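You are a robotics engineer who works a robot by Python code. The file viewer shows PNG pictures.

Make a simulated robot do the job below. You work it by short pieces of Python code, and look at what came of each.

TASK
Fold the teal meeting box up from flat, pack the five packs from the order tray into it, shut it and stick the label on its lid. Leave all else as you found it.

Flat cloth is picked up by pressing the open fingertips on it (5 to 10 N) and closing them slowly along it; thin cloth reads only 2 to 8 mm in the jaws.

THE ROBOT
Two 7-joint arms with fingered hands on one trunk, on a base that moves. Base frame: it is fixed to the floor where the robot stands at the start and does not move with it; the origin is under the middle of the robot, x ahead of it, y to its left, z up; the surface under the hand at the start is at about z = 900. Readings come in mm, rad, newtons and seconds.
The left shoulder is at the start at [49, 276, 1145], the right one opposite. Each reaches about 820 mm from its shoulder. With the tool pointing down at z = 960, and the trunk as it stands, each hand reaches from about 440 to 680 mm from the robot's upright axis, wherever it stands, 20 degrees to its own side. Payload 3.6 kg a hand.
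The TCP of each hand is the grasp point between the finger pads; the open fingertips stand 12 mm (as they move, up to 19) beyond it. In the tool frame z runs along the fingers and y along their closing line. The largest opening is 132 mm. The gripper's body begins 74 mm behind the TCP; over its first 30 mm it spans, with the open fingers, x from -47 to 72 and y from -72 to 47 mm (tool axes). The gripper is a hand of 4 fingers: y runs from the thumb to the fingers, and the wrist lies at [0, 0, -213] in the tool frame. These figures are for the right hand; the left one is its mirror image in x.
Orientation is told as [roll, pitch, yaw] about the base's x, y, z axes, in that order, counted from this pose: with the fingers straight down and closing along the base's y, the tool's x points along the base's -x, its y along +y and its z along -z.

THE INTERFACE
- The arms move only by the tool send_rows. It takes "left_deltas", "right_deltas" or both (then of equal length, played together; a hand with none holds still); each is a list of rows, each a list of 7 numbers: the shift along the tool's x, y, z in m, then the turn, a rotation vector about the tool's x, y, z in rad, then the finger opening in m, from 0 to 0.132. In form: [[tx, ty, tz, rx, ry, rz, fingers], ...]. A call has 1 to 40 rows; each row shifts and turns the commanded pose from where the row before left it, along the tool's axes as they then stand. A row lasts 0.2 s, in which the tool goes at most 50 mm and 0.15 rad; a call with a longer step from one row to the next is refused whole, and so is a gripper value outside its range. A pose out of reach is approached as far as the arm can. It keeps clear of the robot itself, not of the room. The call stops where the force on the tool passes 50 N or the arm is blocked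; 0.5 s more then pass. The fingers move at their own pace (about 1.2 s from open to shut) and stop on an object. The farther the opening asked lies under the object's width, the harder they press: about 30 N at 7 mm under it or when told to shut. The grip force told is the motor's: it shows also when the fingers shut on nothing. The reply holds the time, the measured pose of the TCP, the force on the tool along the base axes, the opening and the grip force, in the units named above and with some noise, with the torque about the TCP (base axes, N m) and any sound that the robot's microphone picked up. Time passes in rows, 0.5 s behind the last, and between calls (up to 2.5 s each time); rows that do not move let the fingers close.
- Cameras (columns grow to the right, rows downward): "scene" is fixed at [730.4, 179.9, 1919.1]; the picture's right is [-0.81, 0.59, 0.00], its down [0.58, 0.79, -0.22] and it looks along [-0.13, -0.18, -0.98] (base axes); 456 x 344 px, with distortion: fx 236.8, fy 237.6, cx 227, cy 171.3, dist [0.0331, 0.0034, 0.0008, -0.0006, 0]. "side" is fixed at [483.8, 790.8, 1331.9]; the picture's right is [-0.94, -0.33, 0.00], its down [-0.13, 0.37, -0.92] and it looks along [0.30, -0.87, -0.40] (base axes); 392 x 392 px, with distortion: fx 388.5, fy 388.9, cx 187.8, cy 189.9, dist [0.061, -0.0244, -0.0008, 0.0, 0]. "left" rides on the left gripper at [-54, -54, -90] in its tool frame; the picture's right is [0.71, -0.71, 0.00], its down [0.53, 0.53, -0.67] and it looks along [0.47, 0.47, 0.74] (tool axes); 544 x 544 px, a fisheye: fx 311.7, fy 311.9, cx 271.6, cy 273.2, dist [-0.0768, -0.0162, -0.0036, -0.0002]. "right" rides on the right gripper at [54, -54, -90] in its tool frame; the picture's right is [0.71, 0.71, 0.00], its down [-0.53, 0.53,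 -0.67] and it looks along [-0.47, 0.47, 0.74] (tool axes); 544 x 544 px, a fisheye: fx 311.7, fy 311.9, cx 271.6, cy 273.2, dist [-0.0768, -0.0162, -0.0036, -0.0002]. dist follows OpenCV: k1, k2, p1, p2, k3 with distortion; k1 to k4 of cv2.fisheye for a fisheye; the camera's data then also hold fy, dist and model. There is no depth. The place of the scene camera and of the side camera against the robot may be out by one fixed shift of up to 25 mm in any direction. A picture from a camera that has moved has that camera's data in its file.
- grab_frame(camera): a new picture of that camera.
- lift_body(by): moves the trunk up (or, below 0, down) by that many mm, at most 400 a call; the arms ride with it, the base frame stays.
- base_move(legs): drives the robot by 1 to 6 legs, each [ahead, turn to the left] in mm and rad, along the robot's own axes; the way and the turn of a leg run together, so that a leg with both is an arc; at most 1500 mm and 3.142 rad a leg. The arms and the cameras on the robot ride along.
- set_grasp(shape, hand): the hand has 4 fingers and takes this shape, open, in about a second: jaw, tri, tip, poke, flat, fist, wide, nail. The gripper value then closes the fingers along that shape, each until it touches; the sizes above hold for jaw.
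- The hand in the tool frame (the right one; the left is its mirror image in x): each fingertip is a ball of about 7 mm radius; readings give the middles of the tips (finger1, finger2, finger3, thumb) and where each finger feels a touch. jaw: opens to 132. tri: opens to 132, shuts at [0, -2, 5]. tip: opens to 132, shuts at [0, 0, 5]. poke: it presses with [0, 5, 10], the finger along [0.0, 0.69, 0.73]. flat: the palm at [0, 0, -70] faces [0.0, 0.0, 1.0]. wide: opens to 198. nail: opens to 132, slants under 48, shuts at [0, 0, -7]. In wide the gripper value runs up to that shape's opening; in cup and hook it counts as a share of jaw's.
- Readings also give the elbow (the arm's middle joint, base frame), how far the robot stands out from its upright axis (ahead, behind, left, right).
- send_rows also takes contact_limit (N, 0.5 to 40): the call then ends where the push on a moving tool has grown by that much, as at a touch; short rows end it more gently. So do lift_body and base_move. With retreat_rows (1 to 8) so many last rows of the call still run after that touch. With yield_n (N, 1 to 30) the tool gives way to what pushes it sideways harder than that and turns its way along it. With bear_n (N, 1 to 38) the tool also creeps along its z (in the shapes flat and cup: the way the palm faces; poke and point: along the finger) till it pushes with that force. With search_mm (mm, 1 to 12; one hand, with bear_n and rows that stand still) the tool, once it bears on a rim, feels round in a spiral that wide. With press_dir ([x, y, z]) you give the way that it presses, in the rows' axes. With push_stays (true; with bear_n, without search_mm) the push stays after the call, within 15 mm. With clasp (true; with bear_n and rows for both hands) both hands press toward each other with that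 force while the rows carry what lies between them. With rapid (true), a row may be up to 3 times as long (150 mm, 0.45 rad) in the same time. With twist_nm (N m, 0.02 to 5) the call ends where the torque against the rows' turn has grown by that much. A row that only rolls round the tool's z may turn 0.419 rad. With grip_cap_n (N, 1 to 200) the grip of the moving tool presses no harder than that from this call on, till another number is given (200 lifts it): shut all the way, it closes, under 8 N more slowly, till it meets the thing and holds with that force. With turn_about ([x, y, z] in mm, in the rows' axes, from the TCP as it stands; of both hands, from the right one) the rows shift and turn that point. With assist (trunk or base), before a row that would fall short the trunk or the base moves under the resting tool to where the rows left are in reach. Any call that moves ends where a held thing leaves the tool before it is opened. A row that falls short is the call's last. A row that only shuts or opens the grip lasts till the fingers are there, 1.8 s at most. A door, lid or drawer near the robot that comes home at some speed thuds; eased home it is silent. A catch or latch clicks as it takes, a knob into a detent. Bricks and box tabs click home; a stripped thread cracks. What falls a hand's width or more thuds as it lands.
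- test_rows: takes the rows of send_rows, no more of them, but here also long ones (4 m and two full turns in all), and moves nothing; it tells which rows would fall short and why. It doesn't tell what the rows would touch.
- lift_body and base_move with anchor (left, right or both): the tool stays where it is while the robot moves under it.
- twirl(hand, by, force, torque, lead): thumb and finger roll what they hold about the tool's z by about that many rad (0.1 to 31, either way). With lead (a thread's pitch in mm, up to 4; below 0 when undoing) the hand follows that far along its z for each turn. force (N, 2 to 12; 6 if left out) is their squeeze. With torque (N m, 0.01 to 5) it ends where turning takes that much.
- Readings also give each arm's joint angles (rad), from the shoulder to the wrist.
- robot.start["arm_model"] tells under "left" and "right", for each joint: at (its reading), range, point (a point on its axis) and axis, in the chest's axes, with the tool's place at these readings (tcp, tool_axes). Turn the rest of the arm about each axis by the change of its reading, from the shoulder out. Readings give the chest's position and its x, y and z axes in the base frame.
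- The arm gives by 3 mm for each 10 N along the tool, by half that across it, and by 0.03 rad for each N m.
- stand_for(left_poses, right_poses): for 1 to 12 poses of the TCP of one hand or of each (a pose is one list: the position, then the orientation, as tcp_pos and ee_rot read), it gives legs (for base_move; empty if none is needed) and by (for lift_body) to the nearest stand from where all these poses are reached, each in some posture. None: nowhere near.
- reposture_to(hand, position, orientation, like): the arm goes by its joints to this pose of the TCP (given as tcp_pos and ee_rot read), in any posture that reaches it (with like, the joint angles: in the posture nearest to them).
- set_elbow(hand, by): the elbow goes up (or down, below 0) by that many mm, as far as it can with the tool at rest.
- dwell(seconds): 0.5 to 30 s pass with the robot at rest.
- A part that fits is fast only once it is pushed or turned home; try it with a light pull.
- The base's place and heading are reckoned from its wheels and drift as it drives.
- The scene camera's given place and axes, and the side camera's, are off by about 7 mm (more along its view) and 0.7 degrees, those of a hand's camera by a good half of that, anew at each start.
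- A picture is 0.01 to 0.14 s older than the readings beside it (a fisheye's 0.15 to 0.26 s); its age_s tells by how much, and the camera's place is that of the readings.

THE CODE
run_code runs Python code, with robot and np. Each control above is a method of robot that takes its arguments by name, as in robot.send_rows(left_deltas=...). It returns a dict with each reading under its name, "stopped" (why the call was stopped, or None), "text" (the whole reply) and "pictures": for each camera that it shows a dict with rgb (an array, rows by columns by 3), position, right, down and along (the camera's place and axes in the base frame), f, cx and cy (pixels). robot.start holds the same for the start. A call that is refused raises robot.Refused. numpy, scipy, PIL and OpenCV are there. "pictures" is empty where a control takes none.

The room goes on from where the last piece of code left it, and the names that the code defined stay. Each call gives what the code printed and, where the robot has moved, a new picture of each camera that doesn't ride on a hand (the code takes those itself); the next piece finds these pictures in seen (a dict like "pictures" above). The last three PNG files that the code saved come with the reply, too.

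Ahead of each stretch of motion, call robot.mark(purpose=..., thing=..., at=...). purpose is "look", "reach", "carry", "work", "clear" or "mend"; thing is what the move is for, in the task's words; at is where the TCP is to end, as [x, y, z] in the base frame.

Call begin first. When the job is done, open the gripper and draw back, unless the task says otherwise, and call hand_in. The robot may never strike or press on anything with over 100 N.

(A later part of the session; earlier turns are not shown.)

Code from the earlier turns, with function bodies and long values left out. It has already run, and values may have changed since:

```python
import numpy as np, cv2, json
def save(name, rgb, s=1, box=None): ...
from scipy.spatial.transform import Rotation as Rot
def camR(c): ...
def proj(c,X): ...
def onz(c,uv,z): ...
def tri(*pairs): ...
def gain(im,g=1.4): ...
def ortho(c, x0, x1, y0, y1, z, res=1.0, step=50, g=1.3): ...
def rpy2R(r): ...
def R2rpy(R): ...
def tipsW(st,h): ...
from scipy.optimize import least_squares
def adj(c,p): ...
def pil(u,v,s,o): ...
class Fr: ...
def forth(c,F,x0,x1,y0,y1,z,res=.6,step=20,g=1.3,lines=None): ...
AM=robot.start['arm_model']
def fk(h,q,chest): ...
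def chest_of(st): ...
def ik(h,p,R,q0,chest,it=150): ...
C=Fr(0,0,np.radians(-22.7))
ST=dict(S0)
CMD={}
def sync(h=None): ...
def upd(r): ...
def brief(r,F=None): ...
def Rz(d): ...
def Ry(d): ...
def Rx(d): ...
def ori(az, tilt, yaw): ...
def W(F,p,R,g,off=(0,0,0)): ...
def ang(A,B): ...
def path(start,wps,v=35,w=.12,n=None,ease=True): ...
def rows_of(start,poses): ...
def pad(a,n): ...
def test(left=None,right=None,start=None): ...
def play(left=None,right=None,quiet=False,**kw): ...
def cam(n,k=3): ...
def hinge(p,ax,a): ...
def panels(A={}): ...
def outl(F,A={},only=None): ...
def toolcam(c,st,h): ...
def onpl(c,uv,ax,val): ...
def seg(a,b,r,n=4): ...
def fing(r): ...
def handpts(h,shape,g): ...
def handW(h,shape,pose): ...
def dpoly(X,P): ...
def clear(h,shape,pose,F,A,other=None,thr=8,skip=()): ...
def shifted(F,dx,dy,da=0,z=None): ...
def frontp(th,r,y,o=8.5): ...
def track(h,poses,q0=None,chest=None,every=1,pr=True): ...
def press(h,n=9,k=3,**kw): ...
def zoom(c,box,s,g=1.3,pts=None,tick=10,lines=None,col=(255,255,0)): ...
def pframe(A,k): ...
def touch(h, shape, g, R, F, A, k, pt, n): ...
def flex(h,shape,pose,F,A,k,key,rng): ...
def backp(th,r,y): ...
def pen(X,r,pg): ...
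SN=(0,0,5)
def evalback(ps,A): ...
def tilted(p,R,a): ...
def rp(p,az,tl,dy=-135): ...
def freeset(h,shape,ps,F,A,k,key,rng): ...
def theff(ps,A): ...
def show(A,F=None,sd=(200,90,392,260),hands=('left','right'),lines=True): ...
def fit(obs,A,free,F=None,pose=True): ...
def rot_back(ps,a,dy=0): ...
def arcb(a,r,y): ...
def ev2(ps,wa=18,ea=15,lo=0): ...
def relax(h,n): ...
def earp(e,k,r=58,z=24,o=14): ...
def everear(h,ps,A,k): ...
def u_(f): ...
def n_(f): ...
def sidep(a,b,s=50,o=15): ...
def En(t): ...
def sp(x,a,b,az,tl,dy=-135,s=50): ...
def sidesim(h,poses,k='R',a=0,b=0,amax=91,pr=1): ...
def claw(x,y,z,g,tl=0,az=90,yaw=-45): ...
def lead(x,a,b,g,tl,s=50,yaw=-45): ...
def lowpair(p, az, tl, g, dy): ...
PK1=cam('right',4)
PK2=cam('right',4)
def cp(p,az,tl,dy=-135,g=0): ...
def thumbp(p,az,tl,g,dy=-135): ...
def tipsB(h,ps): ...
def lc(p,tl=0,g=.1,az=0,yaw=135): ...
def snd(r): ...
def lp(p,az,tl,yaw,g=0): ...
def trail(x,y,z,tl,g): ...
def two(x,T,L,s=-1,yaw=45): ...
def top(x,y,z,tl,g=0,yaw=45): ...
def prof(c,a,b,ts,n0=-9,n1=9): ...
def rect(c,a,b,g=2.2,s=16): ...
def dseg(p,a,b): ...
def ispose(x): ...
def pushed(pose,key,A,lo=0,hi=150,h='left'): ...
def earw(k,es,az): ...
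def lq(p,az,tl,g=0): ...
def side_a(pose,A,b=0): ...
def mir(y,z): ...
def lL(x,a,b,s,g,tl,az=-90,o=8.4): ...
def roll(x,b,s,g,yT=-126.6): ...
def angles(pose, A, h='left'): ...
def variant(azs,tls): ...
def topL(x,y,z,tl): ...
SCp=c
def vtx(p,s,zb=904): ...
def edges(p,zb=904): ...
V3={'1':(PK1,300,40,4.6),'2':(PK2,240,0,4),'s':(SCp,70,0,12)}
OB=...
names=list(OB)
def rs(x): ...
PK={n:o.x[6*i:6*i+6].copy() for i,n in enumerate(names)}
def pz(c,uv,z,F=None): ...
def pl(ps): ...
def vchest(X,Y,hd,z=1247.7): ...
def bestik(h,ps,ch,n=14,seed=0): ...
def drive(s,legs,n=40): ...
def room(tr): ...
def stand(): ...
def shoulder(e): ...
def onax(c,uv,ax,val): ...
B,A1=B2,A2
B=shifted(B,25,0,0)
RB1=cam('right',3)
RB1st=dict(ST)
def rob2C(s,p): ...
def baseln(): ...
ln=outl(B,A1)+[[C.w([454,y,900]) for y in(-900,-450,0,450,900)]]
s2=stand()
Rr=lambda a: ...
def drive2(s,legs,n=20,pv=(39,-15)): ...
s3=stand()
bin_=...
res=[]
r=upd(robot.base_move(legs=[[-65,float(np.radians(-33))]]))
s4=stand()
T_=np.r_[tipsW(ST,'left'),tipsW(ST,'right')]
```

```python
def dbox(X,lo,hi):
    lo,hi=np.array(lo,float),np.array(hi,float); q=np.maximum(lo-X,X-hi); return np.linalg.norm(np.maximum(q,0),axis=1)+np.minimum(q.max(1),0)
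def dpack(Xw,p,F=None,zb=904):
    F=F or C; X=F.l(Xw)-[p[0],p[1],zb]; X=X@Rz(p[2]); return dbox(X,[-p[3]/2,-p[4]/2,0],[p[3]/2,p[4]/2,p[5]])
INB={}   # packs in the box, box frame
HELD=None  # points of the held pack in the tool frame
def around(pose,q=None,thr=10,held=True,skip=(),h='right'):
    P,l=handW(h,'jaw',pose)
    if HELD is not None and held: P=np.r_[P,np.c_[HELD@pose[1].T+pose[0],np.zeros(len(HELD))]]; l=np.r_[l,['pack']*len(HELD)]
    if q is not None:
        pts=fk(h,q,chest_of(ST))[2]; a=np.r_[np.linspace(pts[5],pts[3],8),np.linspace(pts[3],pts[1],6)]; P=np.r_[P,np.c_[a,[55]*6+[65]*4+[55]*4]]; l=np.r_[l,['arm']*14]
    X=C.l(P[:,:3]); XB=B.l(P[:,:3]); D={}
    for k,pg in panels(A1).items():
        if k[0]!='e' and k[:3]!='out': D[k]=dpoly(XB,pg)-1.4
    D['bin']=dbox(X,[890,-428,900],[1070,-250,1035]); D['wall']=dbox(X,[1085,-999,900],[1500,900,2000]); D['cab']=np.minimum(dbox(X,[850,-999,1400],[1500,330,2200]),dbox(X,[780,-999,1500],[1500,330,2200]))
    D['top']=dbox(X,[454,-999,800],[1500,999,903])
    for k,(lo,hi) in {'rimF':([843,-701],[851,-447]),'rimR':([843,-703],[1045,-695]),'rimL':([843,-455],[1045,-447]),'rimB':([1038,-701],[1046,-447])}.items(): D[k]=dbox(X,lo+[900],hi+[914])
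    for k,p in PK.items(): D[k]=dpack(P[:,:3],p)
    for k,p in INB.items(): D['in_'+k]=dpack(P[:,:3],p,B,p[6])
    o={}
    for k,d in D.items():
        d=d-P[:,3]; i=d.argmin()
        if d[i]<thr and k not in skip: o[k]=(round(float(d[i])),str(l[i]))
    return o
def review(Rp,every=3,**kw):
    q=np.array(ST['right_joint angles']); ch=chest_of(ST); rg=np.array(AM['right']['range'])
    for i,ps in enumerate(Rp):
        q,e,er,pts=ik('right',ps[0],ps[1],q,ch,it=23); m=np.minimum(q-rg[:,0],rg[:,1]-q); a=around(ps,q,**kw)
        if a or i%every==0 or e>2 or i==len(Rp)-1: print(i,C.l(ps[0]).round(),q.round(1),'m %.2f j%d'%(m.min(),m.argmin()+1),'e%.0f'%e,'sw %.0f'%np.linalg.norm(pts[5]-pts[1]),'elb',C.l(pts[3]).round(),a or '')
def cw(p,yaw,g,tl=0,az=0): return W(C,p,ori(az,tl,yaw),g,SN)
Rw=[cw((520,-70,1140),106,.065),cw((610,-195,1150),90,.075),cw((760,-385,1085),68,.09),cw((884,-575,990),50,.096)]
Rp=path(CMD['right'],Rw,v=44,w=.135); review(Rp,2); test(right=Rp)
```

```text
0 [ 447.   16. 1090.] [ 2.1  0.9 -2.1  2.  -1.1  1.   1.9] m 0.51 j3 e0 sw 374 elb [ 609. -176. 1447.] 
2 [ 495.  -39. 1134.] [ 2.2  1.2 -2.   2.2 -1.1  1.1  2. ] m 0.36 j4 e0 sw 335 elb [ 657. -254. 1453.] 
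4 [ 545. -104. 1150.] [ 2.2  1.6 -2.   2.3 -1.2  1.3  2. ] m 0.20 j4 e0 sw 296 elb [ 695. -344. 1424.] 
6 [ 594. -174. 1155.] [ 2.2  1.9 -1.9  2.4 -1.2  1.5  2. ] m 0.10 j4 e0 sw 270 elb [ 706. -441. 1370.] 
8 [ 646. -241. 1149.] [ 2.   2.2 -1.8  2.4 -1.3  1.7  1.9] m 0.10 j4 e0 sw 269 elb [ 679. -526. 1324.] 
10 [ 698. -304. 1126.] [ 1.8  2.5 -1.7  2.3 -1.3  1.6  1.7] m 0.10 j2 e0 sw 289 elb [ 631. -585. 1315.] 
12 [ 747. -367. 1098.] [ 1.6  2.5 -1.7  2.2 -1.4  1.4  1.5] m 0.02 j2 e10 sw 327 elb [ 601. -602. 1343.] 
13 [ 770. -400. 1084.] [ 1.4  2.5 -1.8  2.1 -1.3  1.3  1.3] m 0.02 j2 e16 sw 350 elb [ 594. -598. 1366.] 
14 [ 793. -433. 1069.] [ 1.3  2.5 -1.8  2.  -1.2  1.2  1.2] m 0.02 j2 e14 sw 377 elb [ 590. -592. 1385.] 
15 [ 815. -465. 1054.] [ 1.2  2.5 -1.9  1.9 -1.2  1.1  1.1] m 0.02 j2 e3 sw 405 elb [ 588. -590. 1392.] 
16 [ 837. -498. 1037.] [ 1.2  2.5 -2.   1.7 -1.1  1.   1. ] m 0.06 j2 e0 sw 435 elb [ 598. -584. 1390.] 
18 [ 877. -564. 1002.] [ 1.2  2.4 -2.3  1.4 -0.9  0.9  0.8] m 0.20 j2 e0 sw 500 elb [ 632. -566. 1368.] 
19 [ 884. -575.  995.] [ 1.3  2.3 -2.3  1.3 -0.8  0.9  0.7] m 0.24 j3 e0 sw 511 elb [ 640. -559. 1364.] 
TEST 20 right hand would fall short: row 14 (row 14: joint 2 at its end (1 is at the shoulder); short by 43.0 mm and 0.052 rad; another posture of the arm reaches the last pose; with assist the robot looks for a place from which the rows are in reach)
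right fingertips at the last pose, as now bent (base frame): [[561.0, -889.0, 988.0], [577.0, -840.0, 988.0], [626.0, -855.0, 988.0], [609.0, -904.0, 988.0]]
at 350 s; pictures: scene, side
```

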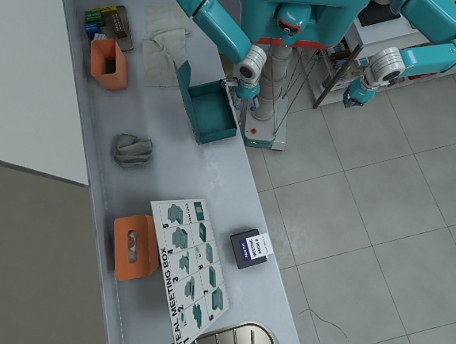

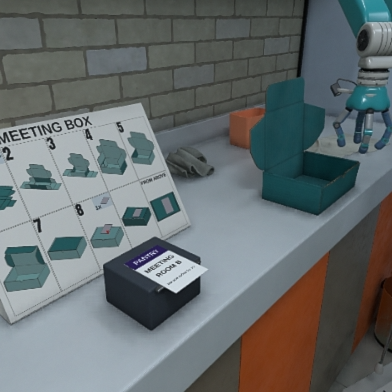

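```python
ch=chest_of(ST); sh=fk('right',ST['right_joint angles'],ch)[2][1]; print(C.l(sh))
def elbow_scan(ps,ch,q0):
    # margins over the elbow's swivel, main wrist branch, joint 7 left out
    rg=np.array(AM['right']['range']); out=[]
    for sgn in(1,-1):
        q=ik('right',ps[0],ps[1],q0,ch,it=40)[0]
        for k in range(28):
            pp,RR_,pts,ax=fk('right',q,ch); e=np.r_[(ps[0]-pp)/300,Rot.from_matrix(ps[1]@RR_.T).as_rotvec()]; J=np.r_[np.cross(ax,pp-pts).T/300,ax.T]
            nv=np.linalg.svd(J)[2][-1]; nv*=np.sign(nv@(last if k else np.array([0,0,1,0,0,0,0.])*sgn)); last=nv
            m=np.minimum(q-rg[:,0],rg[:,1]-q)[:6]
            if np.linalg.norm(e)<.03: out.append((round(float(m.min()),2),int(m.argmin()+1),q.round(1).tolist(),C.l(pts[3]).round().tolist()))
            q=q+np.linalg.pinv(J)@e+.12*nv
    return max(out) if out else None
q0=np.array([1.5,1.8,-1.8,2,-1.2,1.3,1.])
for z in(1020,1150):
  for r_ in(280,340,400):
    for a in(40,20,0):
        p=C.l(sh)+[r_*np.cos(np.radians(a)),r_*np.sin(np.radians(a)),0]; p[2]=z
        print(z,r_,a,p.round(),elbow_scan(cw(p,50+a,0),ch,q0))
```

```text
[ 419.006 -357.322 1276.305]
1020 280 40 [ 633. -177. 1020.] (0.18, 4, [0.1, 1.7, -0.1, 2.3, -1.6, 1.4, 2.0], [725.0, -450.0, 1280.0])
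1020 280 20 [ 682. -262. 1020.] (0.16, 4, [0.0, 2.4, -0.7, 2.4, -1.2, 0.6, 1.8], [638.0, -433.0, 1467.0])
1020 280 0 [ 699. -357. 1020.] (0.08, 2, [1.0, 2.5, -1.7, 2.4, -1.4, 0.9, 2.0], [602.0, -561.0, 1419.0])
1020 340 40 [ 679. -139. 1020.] (0.4, 4, [0.3, 1.6, -0.3, 2.1, -1.6, 1.5, 1.9], [732.0, -424.0, 1251.0])
1020 340 20 [ 739. -241. 1020.] (0.38, 4, [0.3, 2.2, -0.8, 2.1, -1.2, 0.9, 1.8], [674.0, -462.0, 1413.0])
1020 340 0 [ 759. -357. 1020.] (0.17, 2, [1.0, 2.4, -1.7, 2.2, -1.3, 0.9, 1.8], [624.0, -549.0, 1407.0])
1020 400 40 [ 725. -100. 1020.] (0.62, 6, [0.8, 1.6, -0.9, 1.9, -1.5, 1.4, 1.7], [735.0, -386.0, 1289.0])
1020 400 20 [ 795. -221. 1020.] (0.56, 2, [1.6, 2.0, -2.0, 1.9, -1.4, 1.2, 1.7], [702.0, -472.0, 1348.0])
1020 400 0 [ 819. -357. 1020.] (0.28, 2, [0.9, 2.3, -1.6, 1.9, -1.2, 0.9, 1.6], [648.0, -526.0, 1400.0])
1150 280 40 [ 633. -177. 1150.] (0.26, 4, [0.3, 2.3, -0.2, 2.3, -0.9, 1.2, 1.7], [646.0, -453.0, 1453.0])
1150 280 20 [ 682. -262. 1150.] (0.2, 4, [2.2, 2.3, -1.9, 2.3, -1.3, 1.8, 2.0], [672.0, -542.0, 1296.0])
1150 280 0 [ 699. -357. 1150.] (-0.07, 2, [1.9, 2.6, -1.6, 2.3, -1.3, 1.8, 2.0], [594.0, -616.0, 1293.0])
1150 340 40 [ 679. -139. 1150.] (0.43, 4, [1.2, 1.9, -1.0, 2.1, -1.2, 1.6, 1.8], [715.0, -426.0, 1355.0])
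1150 340 20 [ 739. -241. 1150.] (0.37, 2, [1.7, 2.2, -1.6, 2.1, -1.3, 1.6, 1.8], [675.0, -523.0, 1349.0])
1150 340 0 [ 759. -357. 1150.] (0.03, 2, [1.8, 2.5, -1.6, 2.1, -1.3, 1.7, 1.8], [611.0, -601.0, 1316.0])
1150 400 40 [ 725. -100. 1150.] (0.52, 6, [2.0, 1.7, -2.0, 1.8, -1.2, 1.5, 1.6], [712.0, -389.0, 1384.0])
1150 400 20 [ 795. -221. 1150.] (0.48, 2, [1.3, 2.1, -1.3, 1.8, -1.2, 1.5, 1.6], [686.0, -489.0, 1372.0])
1150 400 0 [ 819. -357. 1150.] (0.15, 2, [1.6, 2.4, -1.6, 1.8, -1.3, 1.6, 1.7], [630.0, -575.0, 1351.0])
at 350 s; pictures: none, as the robot has not moved
```

```python
Rw=[cw((525,-70,1140),108,.065),cw((625,-178,1150),97,.07),cw((755,-235,1122),84,.08),cw((848,-345,1085),70,.09),cw((884,-490,1035),56,.096),cw((886,-570,990),50,.096)]
Rp=path(CMD['right'],Rw,v=44,w=.135); review(Rp,2); test(right=Rp)
```

```text
0 [ 446.   15. 1090.] [ 2.1  0.9 -2.1  2.  -1.1  1.   1.9] m 0.51 j3 e0 sw 374 elb [ 610. -176. 1447.] 
2 [ 496.  -38. 1133.] [ 2.2  1.2 -2.   2.2 -1.1  1.2  1.9] m 0.36 j4 e0 sw 336 elb [ 657. -254. 1452.] 
4 [ 551. -100. 1149.] [ 2.2  1.6 -2.   2.3 -1.2  1.3  1.9] m 0.22 j4 e0 sw 302 elb [ 696. -344. 1422.] 
6 [ 608. -163. 1155.] [ 2.2  1.9 -1.9  2.3 -1.2  1.5  1.9] m 0.16 j4 e0 sw 286 elb [ 707. -436. 1372.] 
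8 [ 681. -203. 1147.] [ 2.   2.1 -1.8  2.2 -1.3  1.6  1.7] m 0.27 j4 e0 sw 315 elb [ 694. -492. 1343.] 
10 [ 756. -236. 1127.] [ 1.8  2.2 -1.8  2.  -1.3  1.5  1.5] m 0.39 j2 e0 sw 362 elb [ 681. -516. 1341.] 
12 [ 816. -294. 1107.] [ 1.6  2.3 -1.8  1.9 -1.3  1.5  1.4] m 0.30 j2 e0 sw 401 elb [ 664. -540. 1345.] 
14 [ 856. -365. 1084.] [ 1.5  2.3 -1.8  1.7 -1.3  1.3  1.2] m 0.23 j2 e0 sw 434 elb [ 647. -557. 1354.] 
16 [ 876. -444. 1058.] [ 1.4  2.4 -1.9  1.6 -1.2  1.2  1.1] m 0.18 j2 e0 sw 460 elb [ 631. -569. 1363.] 
17 [ 883. -483. 1043.] [ 1.3  2.4 -2.   1.5 -1.1  1.1  1. ] m 0.17 j2 e0 sw 476 elb [ 629. -570. 1365.] {'bin': (2, 'tip2')}
18 [ 887. -521. 1025.] [ 1.3  2.4 -2.1  1.4 -1.   1.1  0.9] m 0.18 j2 e0 sw 492 elb [ 631. -569. 1364.] 
20 [ 886. -570.  995.] [ 1.3  2.3 -2.3  1.3 -0.9  1.   0.8] m 0.22 j2 e0 sw 512 elb [ 638. -565. 1357.] 
TEST 21 every row is in reach
right fingertips at the last pose, as now bent (base frame): [[565.0, -885.0, 989.0], [580.0, -836.0, 989.0], [630.0, -851.0, 989.0], [613.0, -900.0, 989.0]]
at 350 s; pictures: scene, side
```

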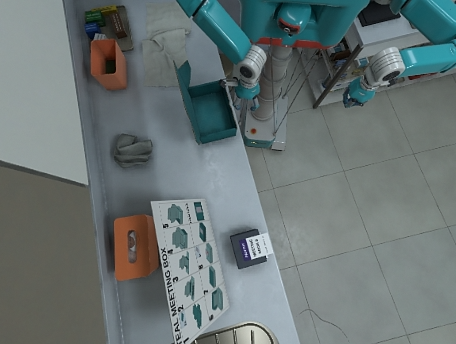

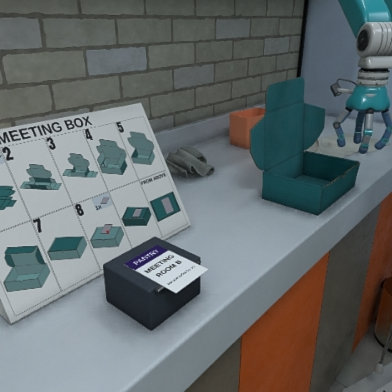

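```python
s_=cam('scene',4); d_=cam('side',4)
save('a.png',np.hstack([zoom(s_,(80,25,140,95),10),zoom(d_,(220,95,270,155),700/60)[:700]]))
x,e=tri((s_,[(116.5,73)]),(d_,[(246,119)])); print(C.l(x),e)
x,e=tri((s_,[(91,74)]),(d_,[(230,113)])); print(C.l(x),e)
print(pz(s_,[(115,38),(91,40),(116.5,73)],x[2],C))
```

```text
[ 915.787 -250.652 1011.311] [5.6, 5.6]
[1010.729 -271.09  1015.713] [1.8, 1.8]
[[ 891. -418. 1016.]
 [ 990. -430. 1016.]
 [ 910. -251. 1016.]]
at 350 s; pictures: a.png
```

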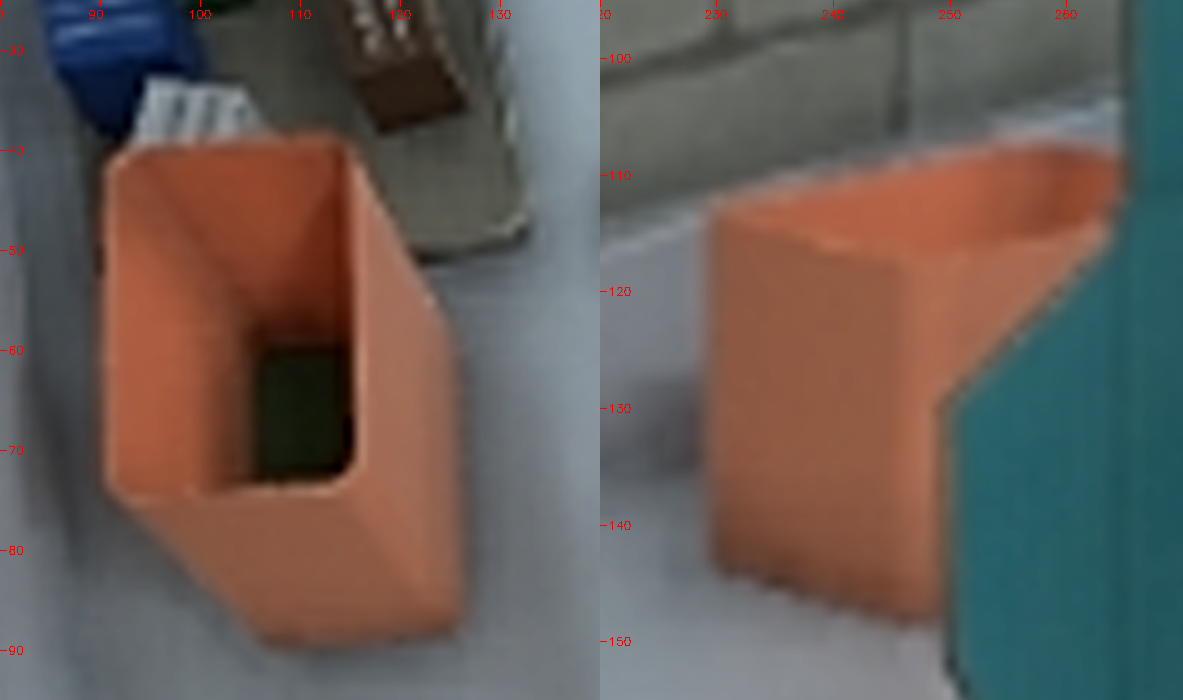

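```python
Rw[3]=cw((848,-345,1090),70,.09); Rw[4]=cw((882,-490,1048),56,.096); Rw[5]=cw((888,-578,980),50,.096)
Rp=path(CMD['right'],Rw,v=44,w=.135)
robot.mark(purpose='reach',thing='coffee sticks pack',at=[float(x) for x in Rw[-1][0]])
r=play(right=Rp); snd(r)
def pkl(): return sum([edges(PK[n]) for n in PK],[])
TA=cam('right',3); TAst=dict(ST)
save('a.png',zoom(TA,(0,0,544,440),2.4,g=1.5,lines=pkl(),pts=tipsW(ST,'right'),tick=20))
save('b.png',zoom(TA,(0,0,544,440),2.4,g=1.5,tick=20))
```

```text
t 354.3 stopped: None
left pos [  69.4  137.3 1094. ] err [ 0.3 -0.7  0.6] rerr [-0.002 -0.001  0.002] F [-0.   0.1  0.5] w 0.0 30.0 q [ 1.29  1.06 -1.    2.07 -1.48  1.72  2.32] elb [-214.  121. 1268.]
right pos [ 886.5 -579.4  982.8] err [-1.5 -1.4 -2.2] rerr [0.002 0.004 0.002] F [ 0.3 -0.4  0.8] w 94.3 0.0 q [ 1.44  2.35 -2.41  1.26 -0.88  0.98  0.75] elb [ 640. -570. 1343.]
  > right joints allow a turn about the tool's z of: [2.618, -3.84]
at 354 s; pictures: scene, side, a.png, b.png
```

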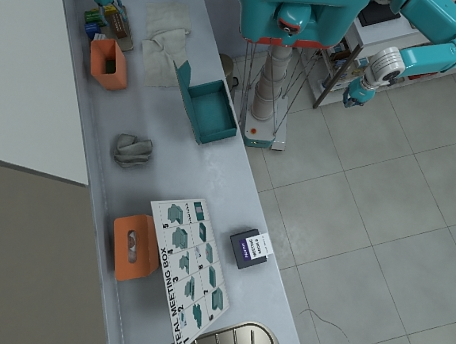

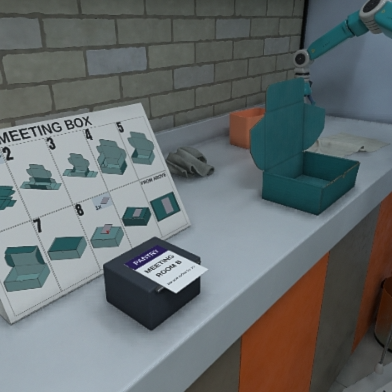

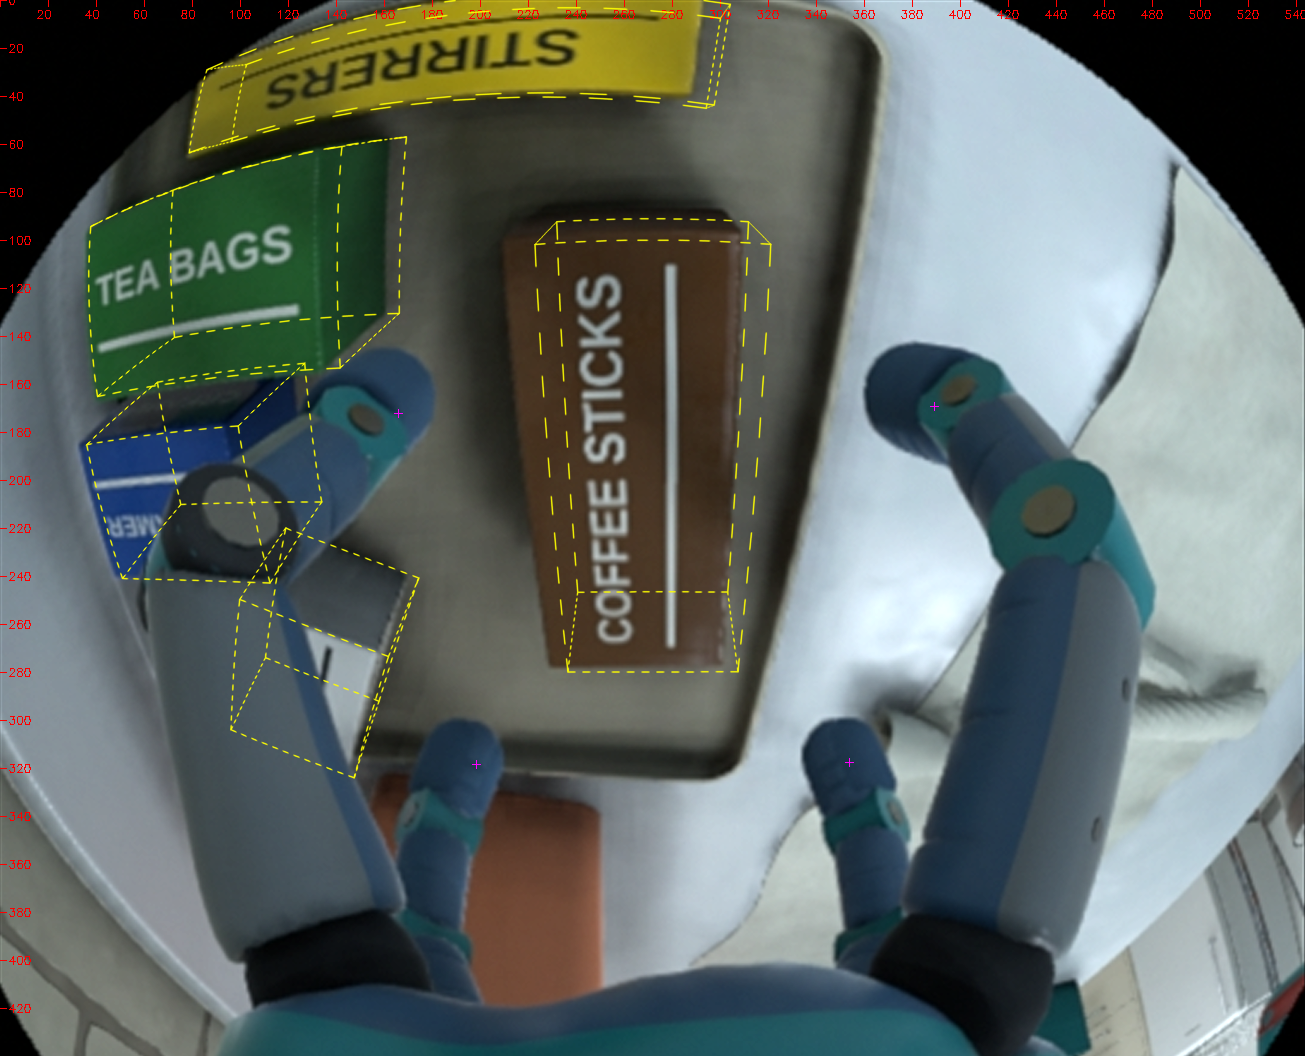

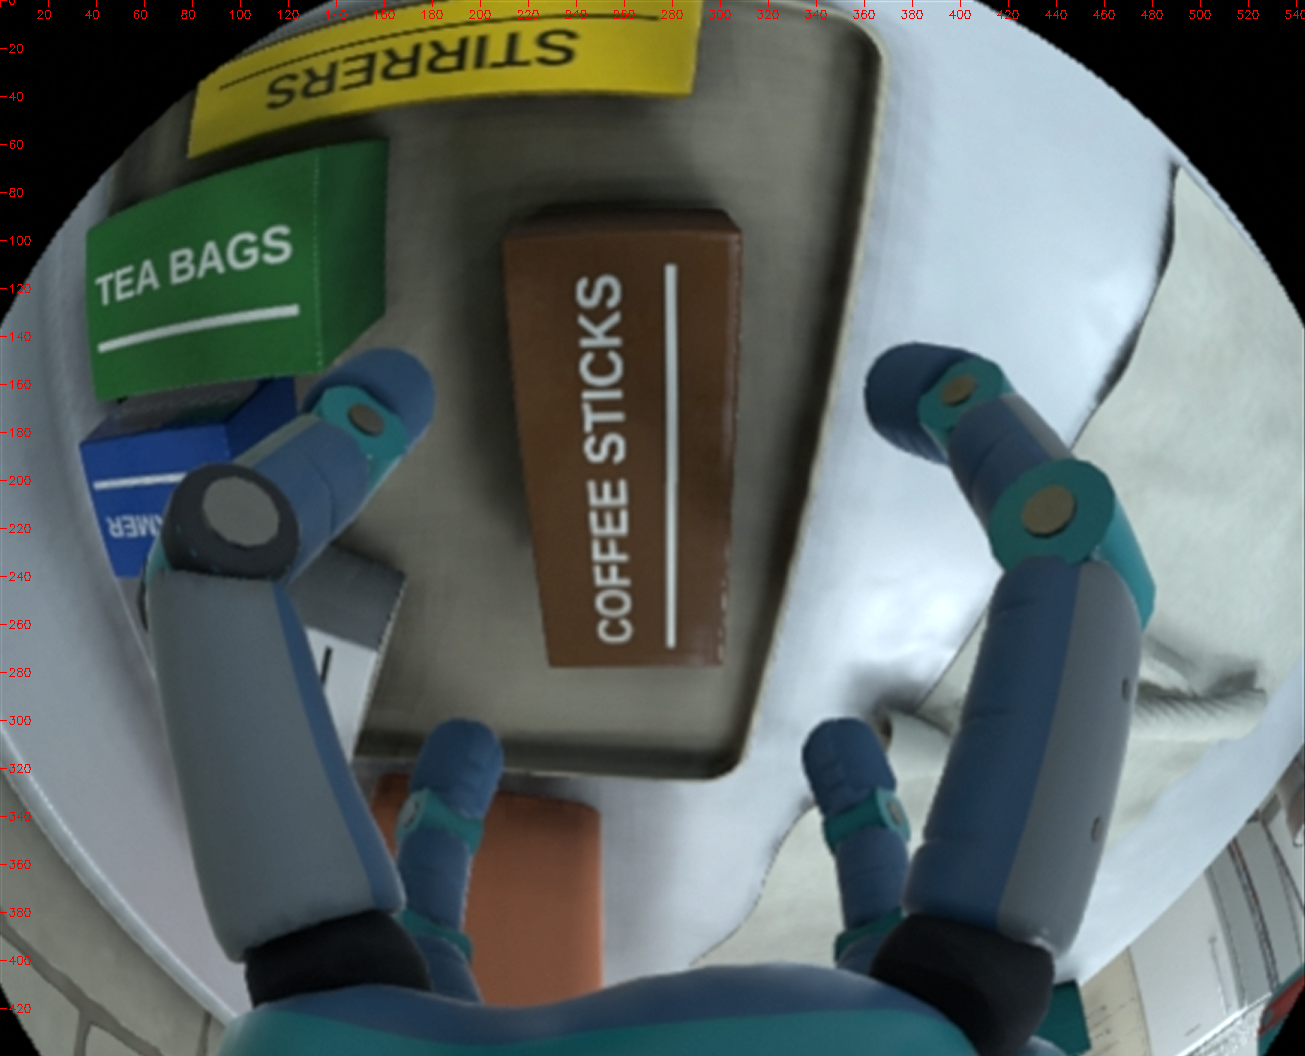

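```python
def hc(c,k):
    # hand camera with its mounting error k: shift along (right, down, along), turn about them
    M=camR(c); c=dict(c); Rr=Rot.from_rotvec(M.T@np.array(k[3:])*.001).as_matrix()
    c['position']=c['position']+M.T@np.array(k[:3])
    for n in('right','down','along'): c[n]=Rr@np.array(c[n])
    return c
def moved(c,t):
    # a picture from before the drive, brought into the present reckoning
    c=dict(c); Rr=Rz(t[2]); o=C.w([950,-580,0]); c['position']=o+Rr@(c['position']-o)+C.R@[t[0],t[1],t[3]]
    for n in('right','down','along'): c[n]=Rr@np.array(c[n])
    return c
def tipsN(st,g,h='right'):
    r_=g/2+7; return np.array(st[h+'_tcp_pos'])+np.array([[r_,0,5],[0,r_,5],[-r_,0,5],[0,-r_,5]])@rpy2R(st[h+'_ee_rot']).T
V3['A']=(TA,0,0,2.4)
OB['coffee']+=[('A',1,-1,1,503,236),('A',-1,-1,1,742,232),('A',1,1,1,549,666),('A',-1,1,1,722,665),('A',-1,-1,0,725,209),('A',1,-1,0,533,211)]
OB['yellow']+=[('A',-1,1,0,693,95),('A',1,1,0,188,158)]
OB['tea']+=[('A',-1,-1,1,315,149),('A',-1,1,1,321,371),('A',1,1,1,96,402),('A',1,-1,1,85,230),('A',-1,-1,0,388,139),('A',-1,1,0,384,314)]
OB['creamer']+=[('A',1,-1,1,80,443),('A',-1,-1,1,226,424),('A',1,1,1,116,577),('A',-1,-1,0,293,376)]
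OB['sugar']+=[('A',-1,-1,0,405,573),('A',-1,-1,1,375,652),('A',-1,1,1,346,777)]
TIP=[(TA,tipsN(TAst,95.0),np.array([(911,388),(842,757),(463,759),(390,391)])/2.4),(RB1,tipsN(RB1st,59.3),np.array([(686,383),(655,590),(432,592),(398,383)])/2)]
def bundle(pr=True):
    def cams(x): 
        o={'1':moved(hc(PK1,x[31:37]),x[39:43]),'2':moved(hc(PK2,x[31:37]),x[39:43]),'s':adj(SCp,np.r_[x[37:39],0,0,0,0])}
        o.update({k:hc(v[0],x[31:37]) for k,v in V3.items() if k not in o}); return o
    def rs(x):
        e=[]; cs=cams(x)
        for i,n in enumerate(names):
            for vw,sx,sy,t,u,v in OB[n]:
                _,x0,y0,s=V3[vw]; e+=list(proj(cs[vw],vtx(x[6*i:6*i+6],(sx,sy,t),x[30]))-[u/s+x0,v/s+y0])
        for c_,X,uv in TIP: e+=list((proj(hc(c_,x[31:37]),X)-uv).ravel()*.5)
        return np.r_[e,(x[30]-904)/1.5,x[31:34]/3,x[34:37]/7,x[37:39]/6,x[39:41]/4,x[41]/.4,x[42]/1.5]
    o=least_squares(rs,np.r_[np.concatenate([PKall[n] for n in names]),904,np.zeros(12)],loss='soft_l1')
    for i,n in enumerate(names):
        PKall[n]=o.x[6*i:6*i+6].copy(); print(n,PKall[n].round(1))
        if n in PK: PK[n]=PKall[n]
    print('zb',o.x[30].round(1),'cam',o.x[31:37].round(1),'scene',o.x[37:39].round(1),'drift',o.x[39:].round(1),'res',np.abs(o.fun).max().round(1),o.fun.std().round(2))
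    return o.x[31:37],o.x[30]
PKall=dict(PK); KR,ZB=bundle()
def pkl(): return sum([edges(PK[n],ZB) for n in PK],[])
save('a.png',zoom(hc(TA,KR),(0,0,544,440),2.4,g=1.5,lines=pkl(),pts=tipsN(TAst,95),tick=20))
```

```text
coffee [ 892.6 -580.9    5.4   43.   105.7   33. ]
yellow [ 951.6 -677.5   -0.5  129.    25.9   21.6]
tea [ 988.7 -630.8   -0.1   67.8   48.    39.8]
creamer [1007.9 -574.    -0.3   52.3   42.5   38.1]
sugar [ 985.8 -509.1  -20.8   44.6   57.4   34. ]
zb 905.2 cam [ 2.   3.3  0.3  7.4 -5.8  0. ] scene [-4.1 -0.4] drift [4.3 2.7 0.1 0. ] res 5.3 0.87
at 354 s; pictures: a.png
```

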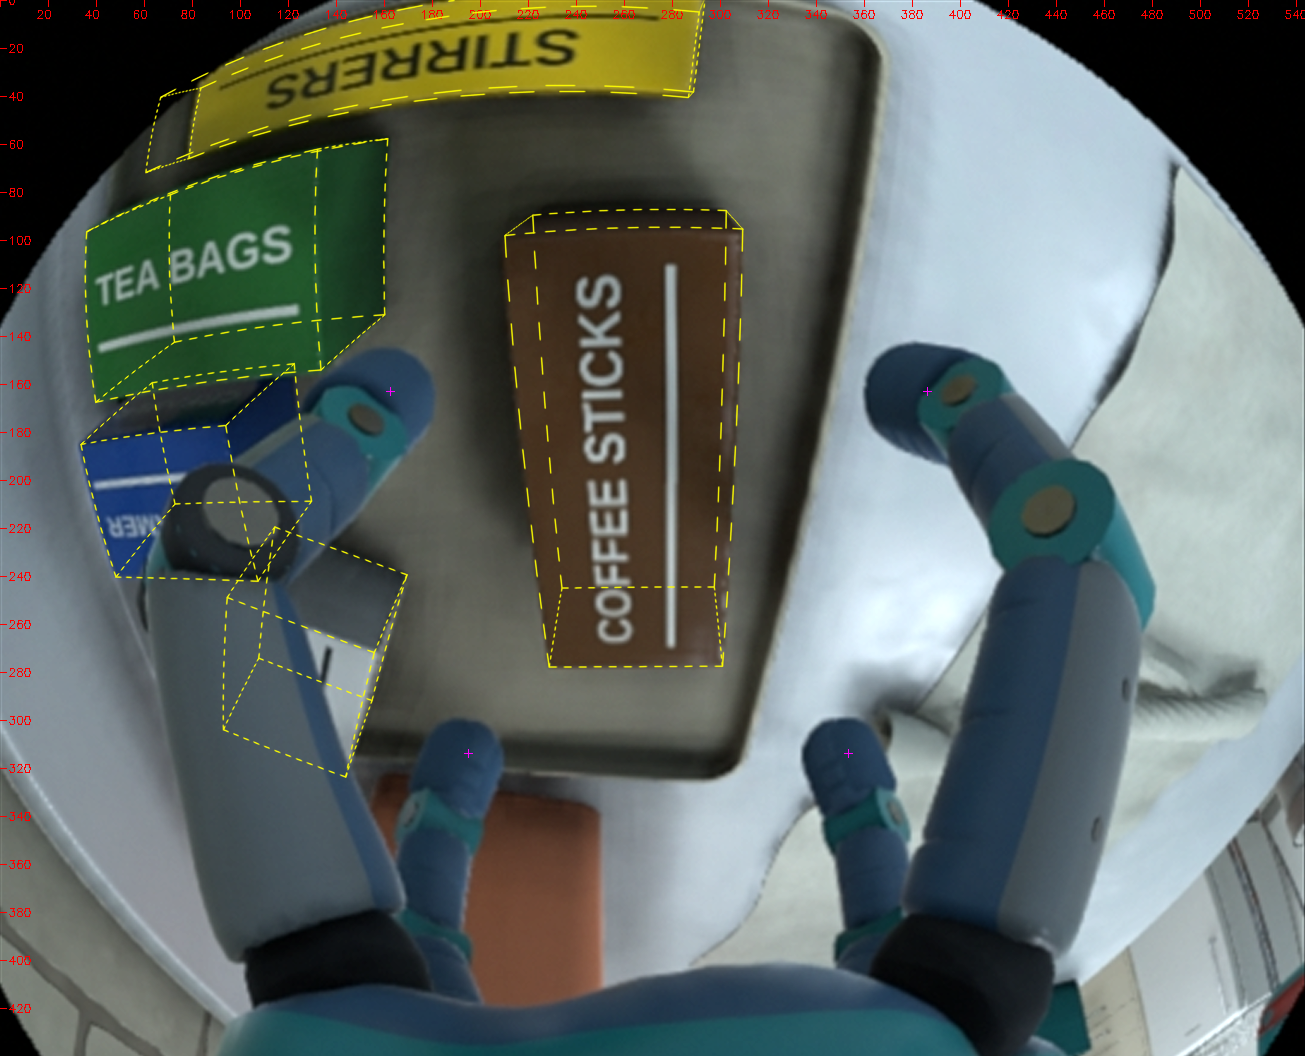

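```python
OB['yellow'][-1]=('A',1,1,1,188,158); KR,ZB=bundle()
def rcam(k=2): return hc(cam('right',k),KR)
p=PK['coffee']; G=cw((p[0],p[1],ZB+19.5),p[2]+45,.086)
Rp=path(CMD['right'],[cw((p[0],p[1],955),p[2]+45,.09),G],v=22)
print(around(G,thr=8))
robot.mark(purpose='reach',thing='coffee sticks pack',at=[float(x) for x in G[0]])
r=play(right=Rp+[(G[0],G[1],.052)]*2,grip_cap_n=12); snd(r)
print(ST['right_fingertips'],ST.get('right_touch'))
save('a.png',zoom(rcam(),(0,0,544,440),2,g=1.5,lines=pkl(),pts=tipsW(ST,'right'),tick=20))
```

```text
coffee [ 892.6 -580.8    5.5   43.   105.8   33.1]
yellow [ 944.1 -677.     0.3  113.9   26.2   21.6]
tea [ 988.9 -630.8   -0.1   67.9   48.    39.8]
creamer [1008.1 -573.9   -0.2   52.4   42.5   38.2]
sugar [ 985.7 -508.9  -20.7   44.4   57.5   34.1]
zb 905.1 cam [ 2.   3.4  0.3  7.9 -5.7 -0.5] scene [-4.3 -0.1] drift [4.  2.8 0.1 0. ] res 5.3 0.85
{'rimF': (4, 'tip1'), 'coffee': (7, 'f1')}
t 356.7 stopped: None
left pos [  69.7  137.1 1094. ] err [ 0.6 -0.9  0.6] rerr [-0.002 -0.001  0.   ] F [-1.2 -0.3  0.1] w 0.0 30.1 q [ 1.35  1.09 -1.01  2.06 -1.42  1.73  2.32] elb [-214.  122. 1263.]
right pos [ 893.1 -581.9  928.5] err [ 0.5 -1.1 -1.1] rerr [ 0.006 -0.002 -0.001] F [-0.4  0.7  0. ] w 61.6 12.3 q [ 1.9   2.5  -2.51  1.16 -1.29  1.13  0.83] elb [ 625. -592. 1255.]
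  > left_mean force: [-0.08, -0.34, -0.28]
  > right_mean force: [0.0, 0.36, 0.35]
  > right_touch: [[33.8, -3.0, 5.0], [-3.6, 33.9, 4.9], [-33.8, 3.0, 5.1], [3.5, -33.9, 5.3]]
  > right joints allow a turn about the tool's z of: [2.094, -3.84]
[[37.2, -0.1, 5.1], [0.6, 37.3, 5.3], [-36.3, 0.0, 4.4], [-0.2, -37.3, 5.3]] [[33.8, -3.0, 5.0], [-3.6, 33.9, 4.9], [-33.8, 3.0, 5.1], [3.5, -33.9, 5.3]]
at 357 s; pictures: scene, side, a.png
```

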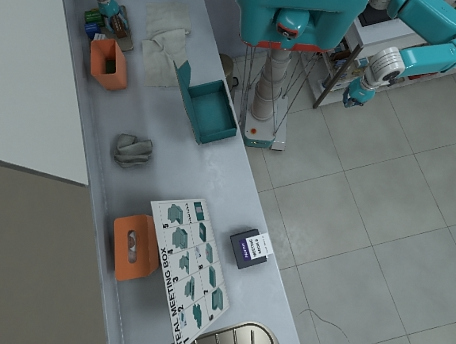

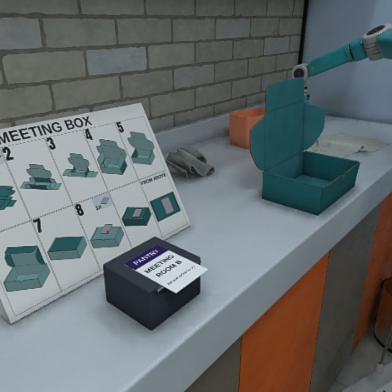

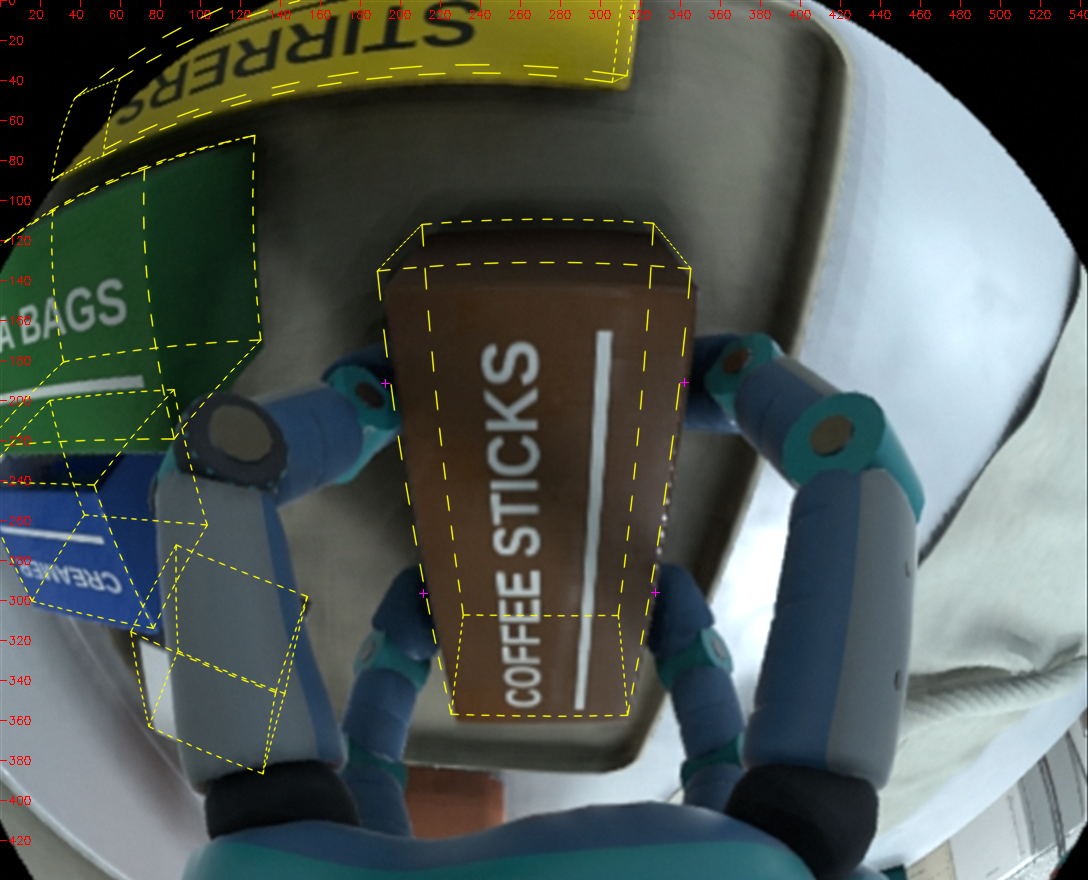

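```python
def hold(n):
    global HELD,GR
    p=PK.pop(n); P_,R_=np.array(ST['right_tcp_pos']),rpy2R(ST['right_ee_rot'])
    X=np.array([vtx(p,(x,y,t),ZB) for x in(-1,0,1) for y in(-1,0,1) for t in(0,1)]); HELD=(X-P_)@R_
    GR=(R_.T@(vtx(p,(0,0,0),ZB)-P_),R_.T@C.R@Rz(p[2]),p[3:6].copy())
def put(x,y,z,yaw,g=None):
    # tool pose that has the held pack's bottom middle at (x,y,z) of the box frame, turned by yaw
    R_=B.R@Rz(yaw)@GR[1].T; return (B.w([x,y,z])-R_@GR[0],R_,CMD['right'][2] if g is None else g)
hold('coffee'); g=CMD['right'][2]
Rw=[cw((892,-580,975),52,g),cw((880,-500,1065),72,g),cw((845,-350,1112),108,g),cw((755,-238,1148),138,g),cw((630,-180,1168),170,g),cw((565,-75,1150),205,g),put(18,38,95,180)]
Rp=path(CMD['right'],Rw,v=44,w=.14); review(Rp,3); test(right=Rp)
```

```text
0 [ 892. -581.  951.] [ 1.8  2.5 -2.4  1.2 -1.2  1.1  0.8] m 0.09 j2 e0 sw 528 elb [ 626. -594. 1276.] 
3 [ 883. -520. 1057.] [ 1.4  2.5 -1.9  1.5 -1.1  1.3  0.7] m 0.10 j2 e0 sw 488 elb [ 612. -587. 1345.] 
6 [ 866. -421. 1098.] [ 1.2  2.4 -1.6  1.6 -1.1  1.3  0.6] m 0.15 j2 e0 sw 452 elb [ 621. -566. 1369.] 
9 [ 830. -322. 1126.] [ 1.2  2.3 -1.4  1.8 -1.1  1.4  0.5] m 0.25 j2 e0 sw 420 elb [ 643. -540. 1372.] {'cab': (9, 'arm')}
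12 [ 754. -237. 1153.] [ 1.2  2.2 -1.1  2.  -1.1  1.5  0.5] m 0.37 j2 e0 sw 374 elb [ 666. -513. 1367.] 
15 [ 655. -197. 1171.] [ 1.2  2.1 -0.9  2.2 -1.1  1.6  0.5] m 0.28 j4 e0 sw 317 elb [ 685. -484. 1359.] 
16 [ 630. -180. 1173.] [ 1.2  2.  -0.9  2.3 -1.1  1.6  0.5] m 0.26 j4 e0 sw 310 elb [ 699. -459. 1351.] {'tuck': (5, 'pack')}
17 [ 613. -158. 1172.] [ 1.3  1.8 -0.8  2.2 -1.1  1.7  0.5] m 0.27 j4 e0 sw 313 elb [ 714. -425. 1340.] {'tuck': (3, 'pack')}
18 [ 598. -135. 1169.] [ 1.3  1.7 -0.8  2.2 -1.1  1.7  0.4] m 0.28 j4 e0 sw 318 elb [ 723. -390. 1328.] {'tuck': (7, 'pack')}
21 [ 561.  -59. 1144.] [ 1.4  1.4 -0.9  2.1 -1.3  1.7  0.2] m 0.27 j6 e0 sw 349 elb [ 724. -292. 1302.] 
24 [ 572.    6. 1034.] [ 1.3  1.2 -1.2  1.9 -1.5  1.5 -0.2] m 0.46 j6 e0 sw 396 elb [ 715. -244. 1255.] {'tuck': (6, 'arm')}
25 [ 575.   13. 1020.] [ 1.3  1.2 -1.2  1.9 -1.5  1.5 -0.2] m 0.50 j6 e0 sw 403 elb [ 714. -240. 1251.] {'tuck': (-3, 'arm')}
TEST 26 every row is in reach
right fingertips at the last pose, as now bent (base frame): [[569.0, -196.0, 1016.0], [550.0, -244.0, 1016.0], [501.0, -225.0, 1016.0], [520.0, -177.0, 1016.0]]
at 357 s; pictures: scene, side
```

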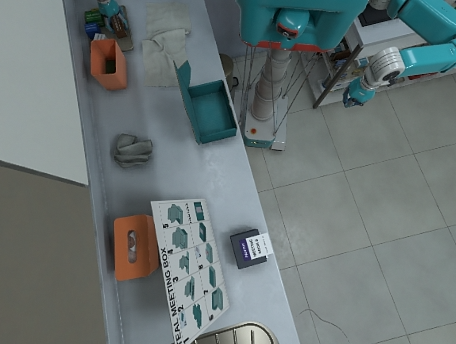

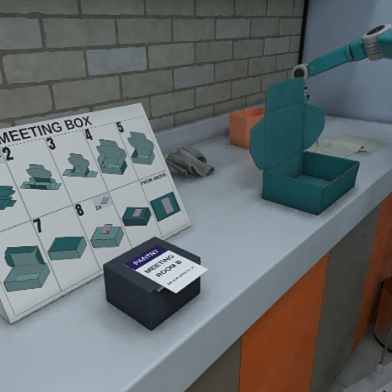

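```python
print(ST['chest position'],ST['trunk travel left (down, up)'],ST['chest axes'])
Rw=[cw((892,-580,975),52,g),cw((880,-500,1065),72,g),cw((840,-350,1108),108,g),cw((752,-245,1145),138,g),cw((618,-195,1166),170,g),cw((548,-80,1155),205,g),put(12,30,165,180)]
Rp=path(CMD['right'],Rw,v=44,w=.14)
def minnorm(Rp,q=None):
    q=np.array(ST['right_joint angles'] if q is None else q); ch=chest_of(ST); rg=np.array(AM['right']['range']); o=[]
    for ps in Rp:
        q,e,er,pts=ik('right',ps[0],ps[1],q,ch,it=8); o.append((q,e,pts))
    return o
for i,(q,e,pts) in enumerate(minnorm(Rp)):
    a=around(Rp[i],q)
    if i%3==0 or a or i==len(Rp)-1: print(i,C.l(Rp[i][0]).round(),q.round(1),round(e),C.l(pts[3]).round(),a)
t=test(right=Rp); print({k:v for k,v in t.items() if k not in('pictures','text')})
```

```text
[21.2, -335.7, 1224.9] [-522.0, 153.0] [[0.6744, 0.7383, -0.0101], [-0.7383, 0.6745, 0.0001], [0.0069, 0.0074, 0.9999]]
0 [ 892. -581.  951.] [ 1.8  2.5 -2.4  1.2 -1.3  1.2  0.8] 0 [ 623. -597. 1269.] {}
3 [ 884. -521. 1057.] [ 1.6  2.5 -2.   1.4 -1.3  1.4  0.8] 0 [ 609. -600. 1316.] {}
6 [ 863. -422. 1096.] [ 1.5  2.4 -1.8  1.7 -1.3  1.5  0.7] 0 [ 624. -584. 1326.] {}
9 [ 826. -324. 1121.] [ 1.6  2.3 -1.7  1.8 -1.3  1.6  0.6] 0 [ 651. -555. 1329.] {}
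12 [ 752. -245. 1150.] [ 1.7  2.2 -1.5  2.  -1.2  1.6  0.6] 0 [ 675. -522. 1333.] {}
15 [ 646. -212. 1169.] [ 1.8  2.1 -1.4  2.3 -1.1  1.7  0.6] 0 [ 689. -495. 1338.] {}
18 [ 583. -146. 1169.] [ 1.8  1.8 -1.4  2.3 -1.1  1.6  0.5] 0 [ 712. -404. 1357.] {}
21 [ 545.  -65. 1154.] [ 1.8  1.5 -1.4  2.1 -1.2  1.6  0.2] 0 [ 709. -304. 1360.] {}
24 [ 569.    5. 1090.] [ 1.6  1.3 -1.5  1.9 -1.3  1.5 -0.2] 0 [ 705. -249. 1328.] {}
TEST 25 every row is in reach
right fingertips at the last pose, as now bent (base frame): [[561.0, -201.0, 1086.0], [542.0, -250.0, 1086.0], [493.0, -231.0, 1086.0], [512.0, -182.0, 1086.0]]
{'stopped': None, 'every row is in reach': '', 'right fingertips at the last pose, as now bent (base frame)': [[561.0, -201.0, 1086.0], [542.0, -250.0, 1086.0], [493.0, -231.0, 1086.0], [512.0, -182.0, 1086.0]]}
at 357 s; pictures: scene, side
```

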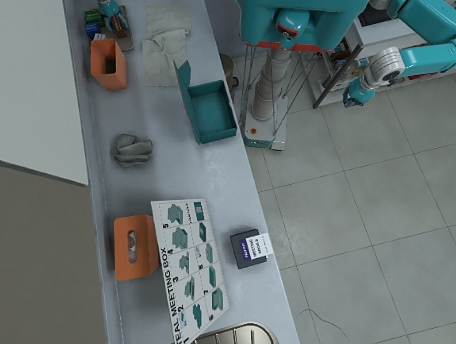

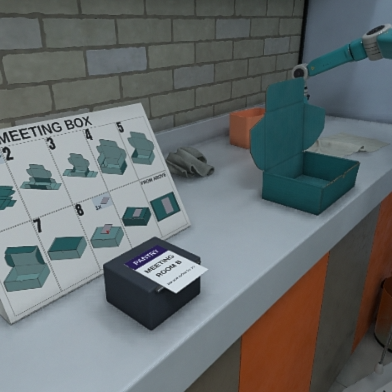

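```python
robot.mark(purpose='carry',thing='coffee sticks pack',at=[float(x) for x in put(20,38,1,180)[0]])
r=play(right=Rp); snd(r); print(ST['chest position'])
def boxln(): return outl(B,A1)+[[B.w(C.l(v)) for v in l] for k,p in INB.items() for l in edges(p,p[6]-902 if p[6]>500 else p[6])]
BA=rcam(3)
save('a.png',zoom(BA,(0,0,544,480),2.2,g=1.7,lines=outl(B,A1),tick=20))
save('b.png',zoom(cam('side',3),(200,0,392,230),4,lines=outl(B,A1),pts=tipsW(ST,'right')))
```

```text
t 362.3 stopped: None
left pos [  70.3  137.3 1093.4] err [ 1.2 -0.8  0. ] rerr [-0.002 -0.001  0.   ] F [ 0.4 -0.3 -0.3] w 0.0 29.7 q [ 1.34  1.08 -1.01  2.06 -1.44  1.72  2.32] elb [-212.  122. 1266.]
right pos [ 570.4    3.6 1090.8] err [ 1.2 -1.   0.4] rerr [ 0.005 -0.003 -0.003] F [ 0.8 -0.  -0.2] w 60.9 12.3 q [ 1.42  1.26 -1.2   1.92 -1.4   1.58 -0.19] elb [ 715. -251. 1301.]
  > right_touch: [[33.3, -3.3, 5.2], [-2.7, 33.9, 5.2], [-34.8, 2.3, 4.7], [2.8, -34.5, 5.6]]
  > right joints allow a turn about the tool's z of: [3.142, -2.793]
[21.3, -335.2, 1231.4]
at 362 s; pictures: scene, side, a.png, b.png
```

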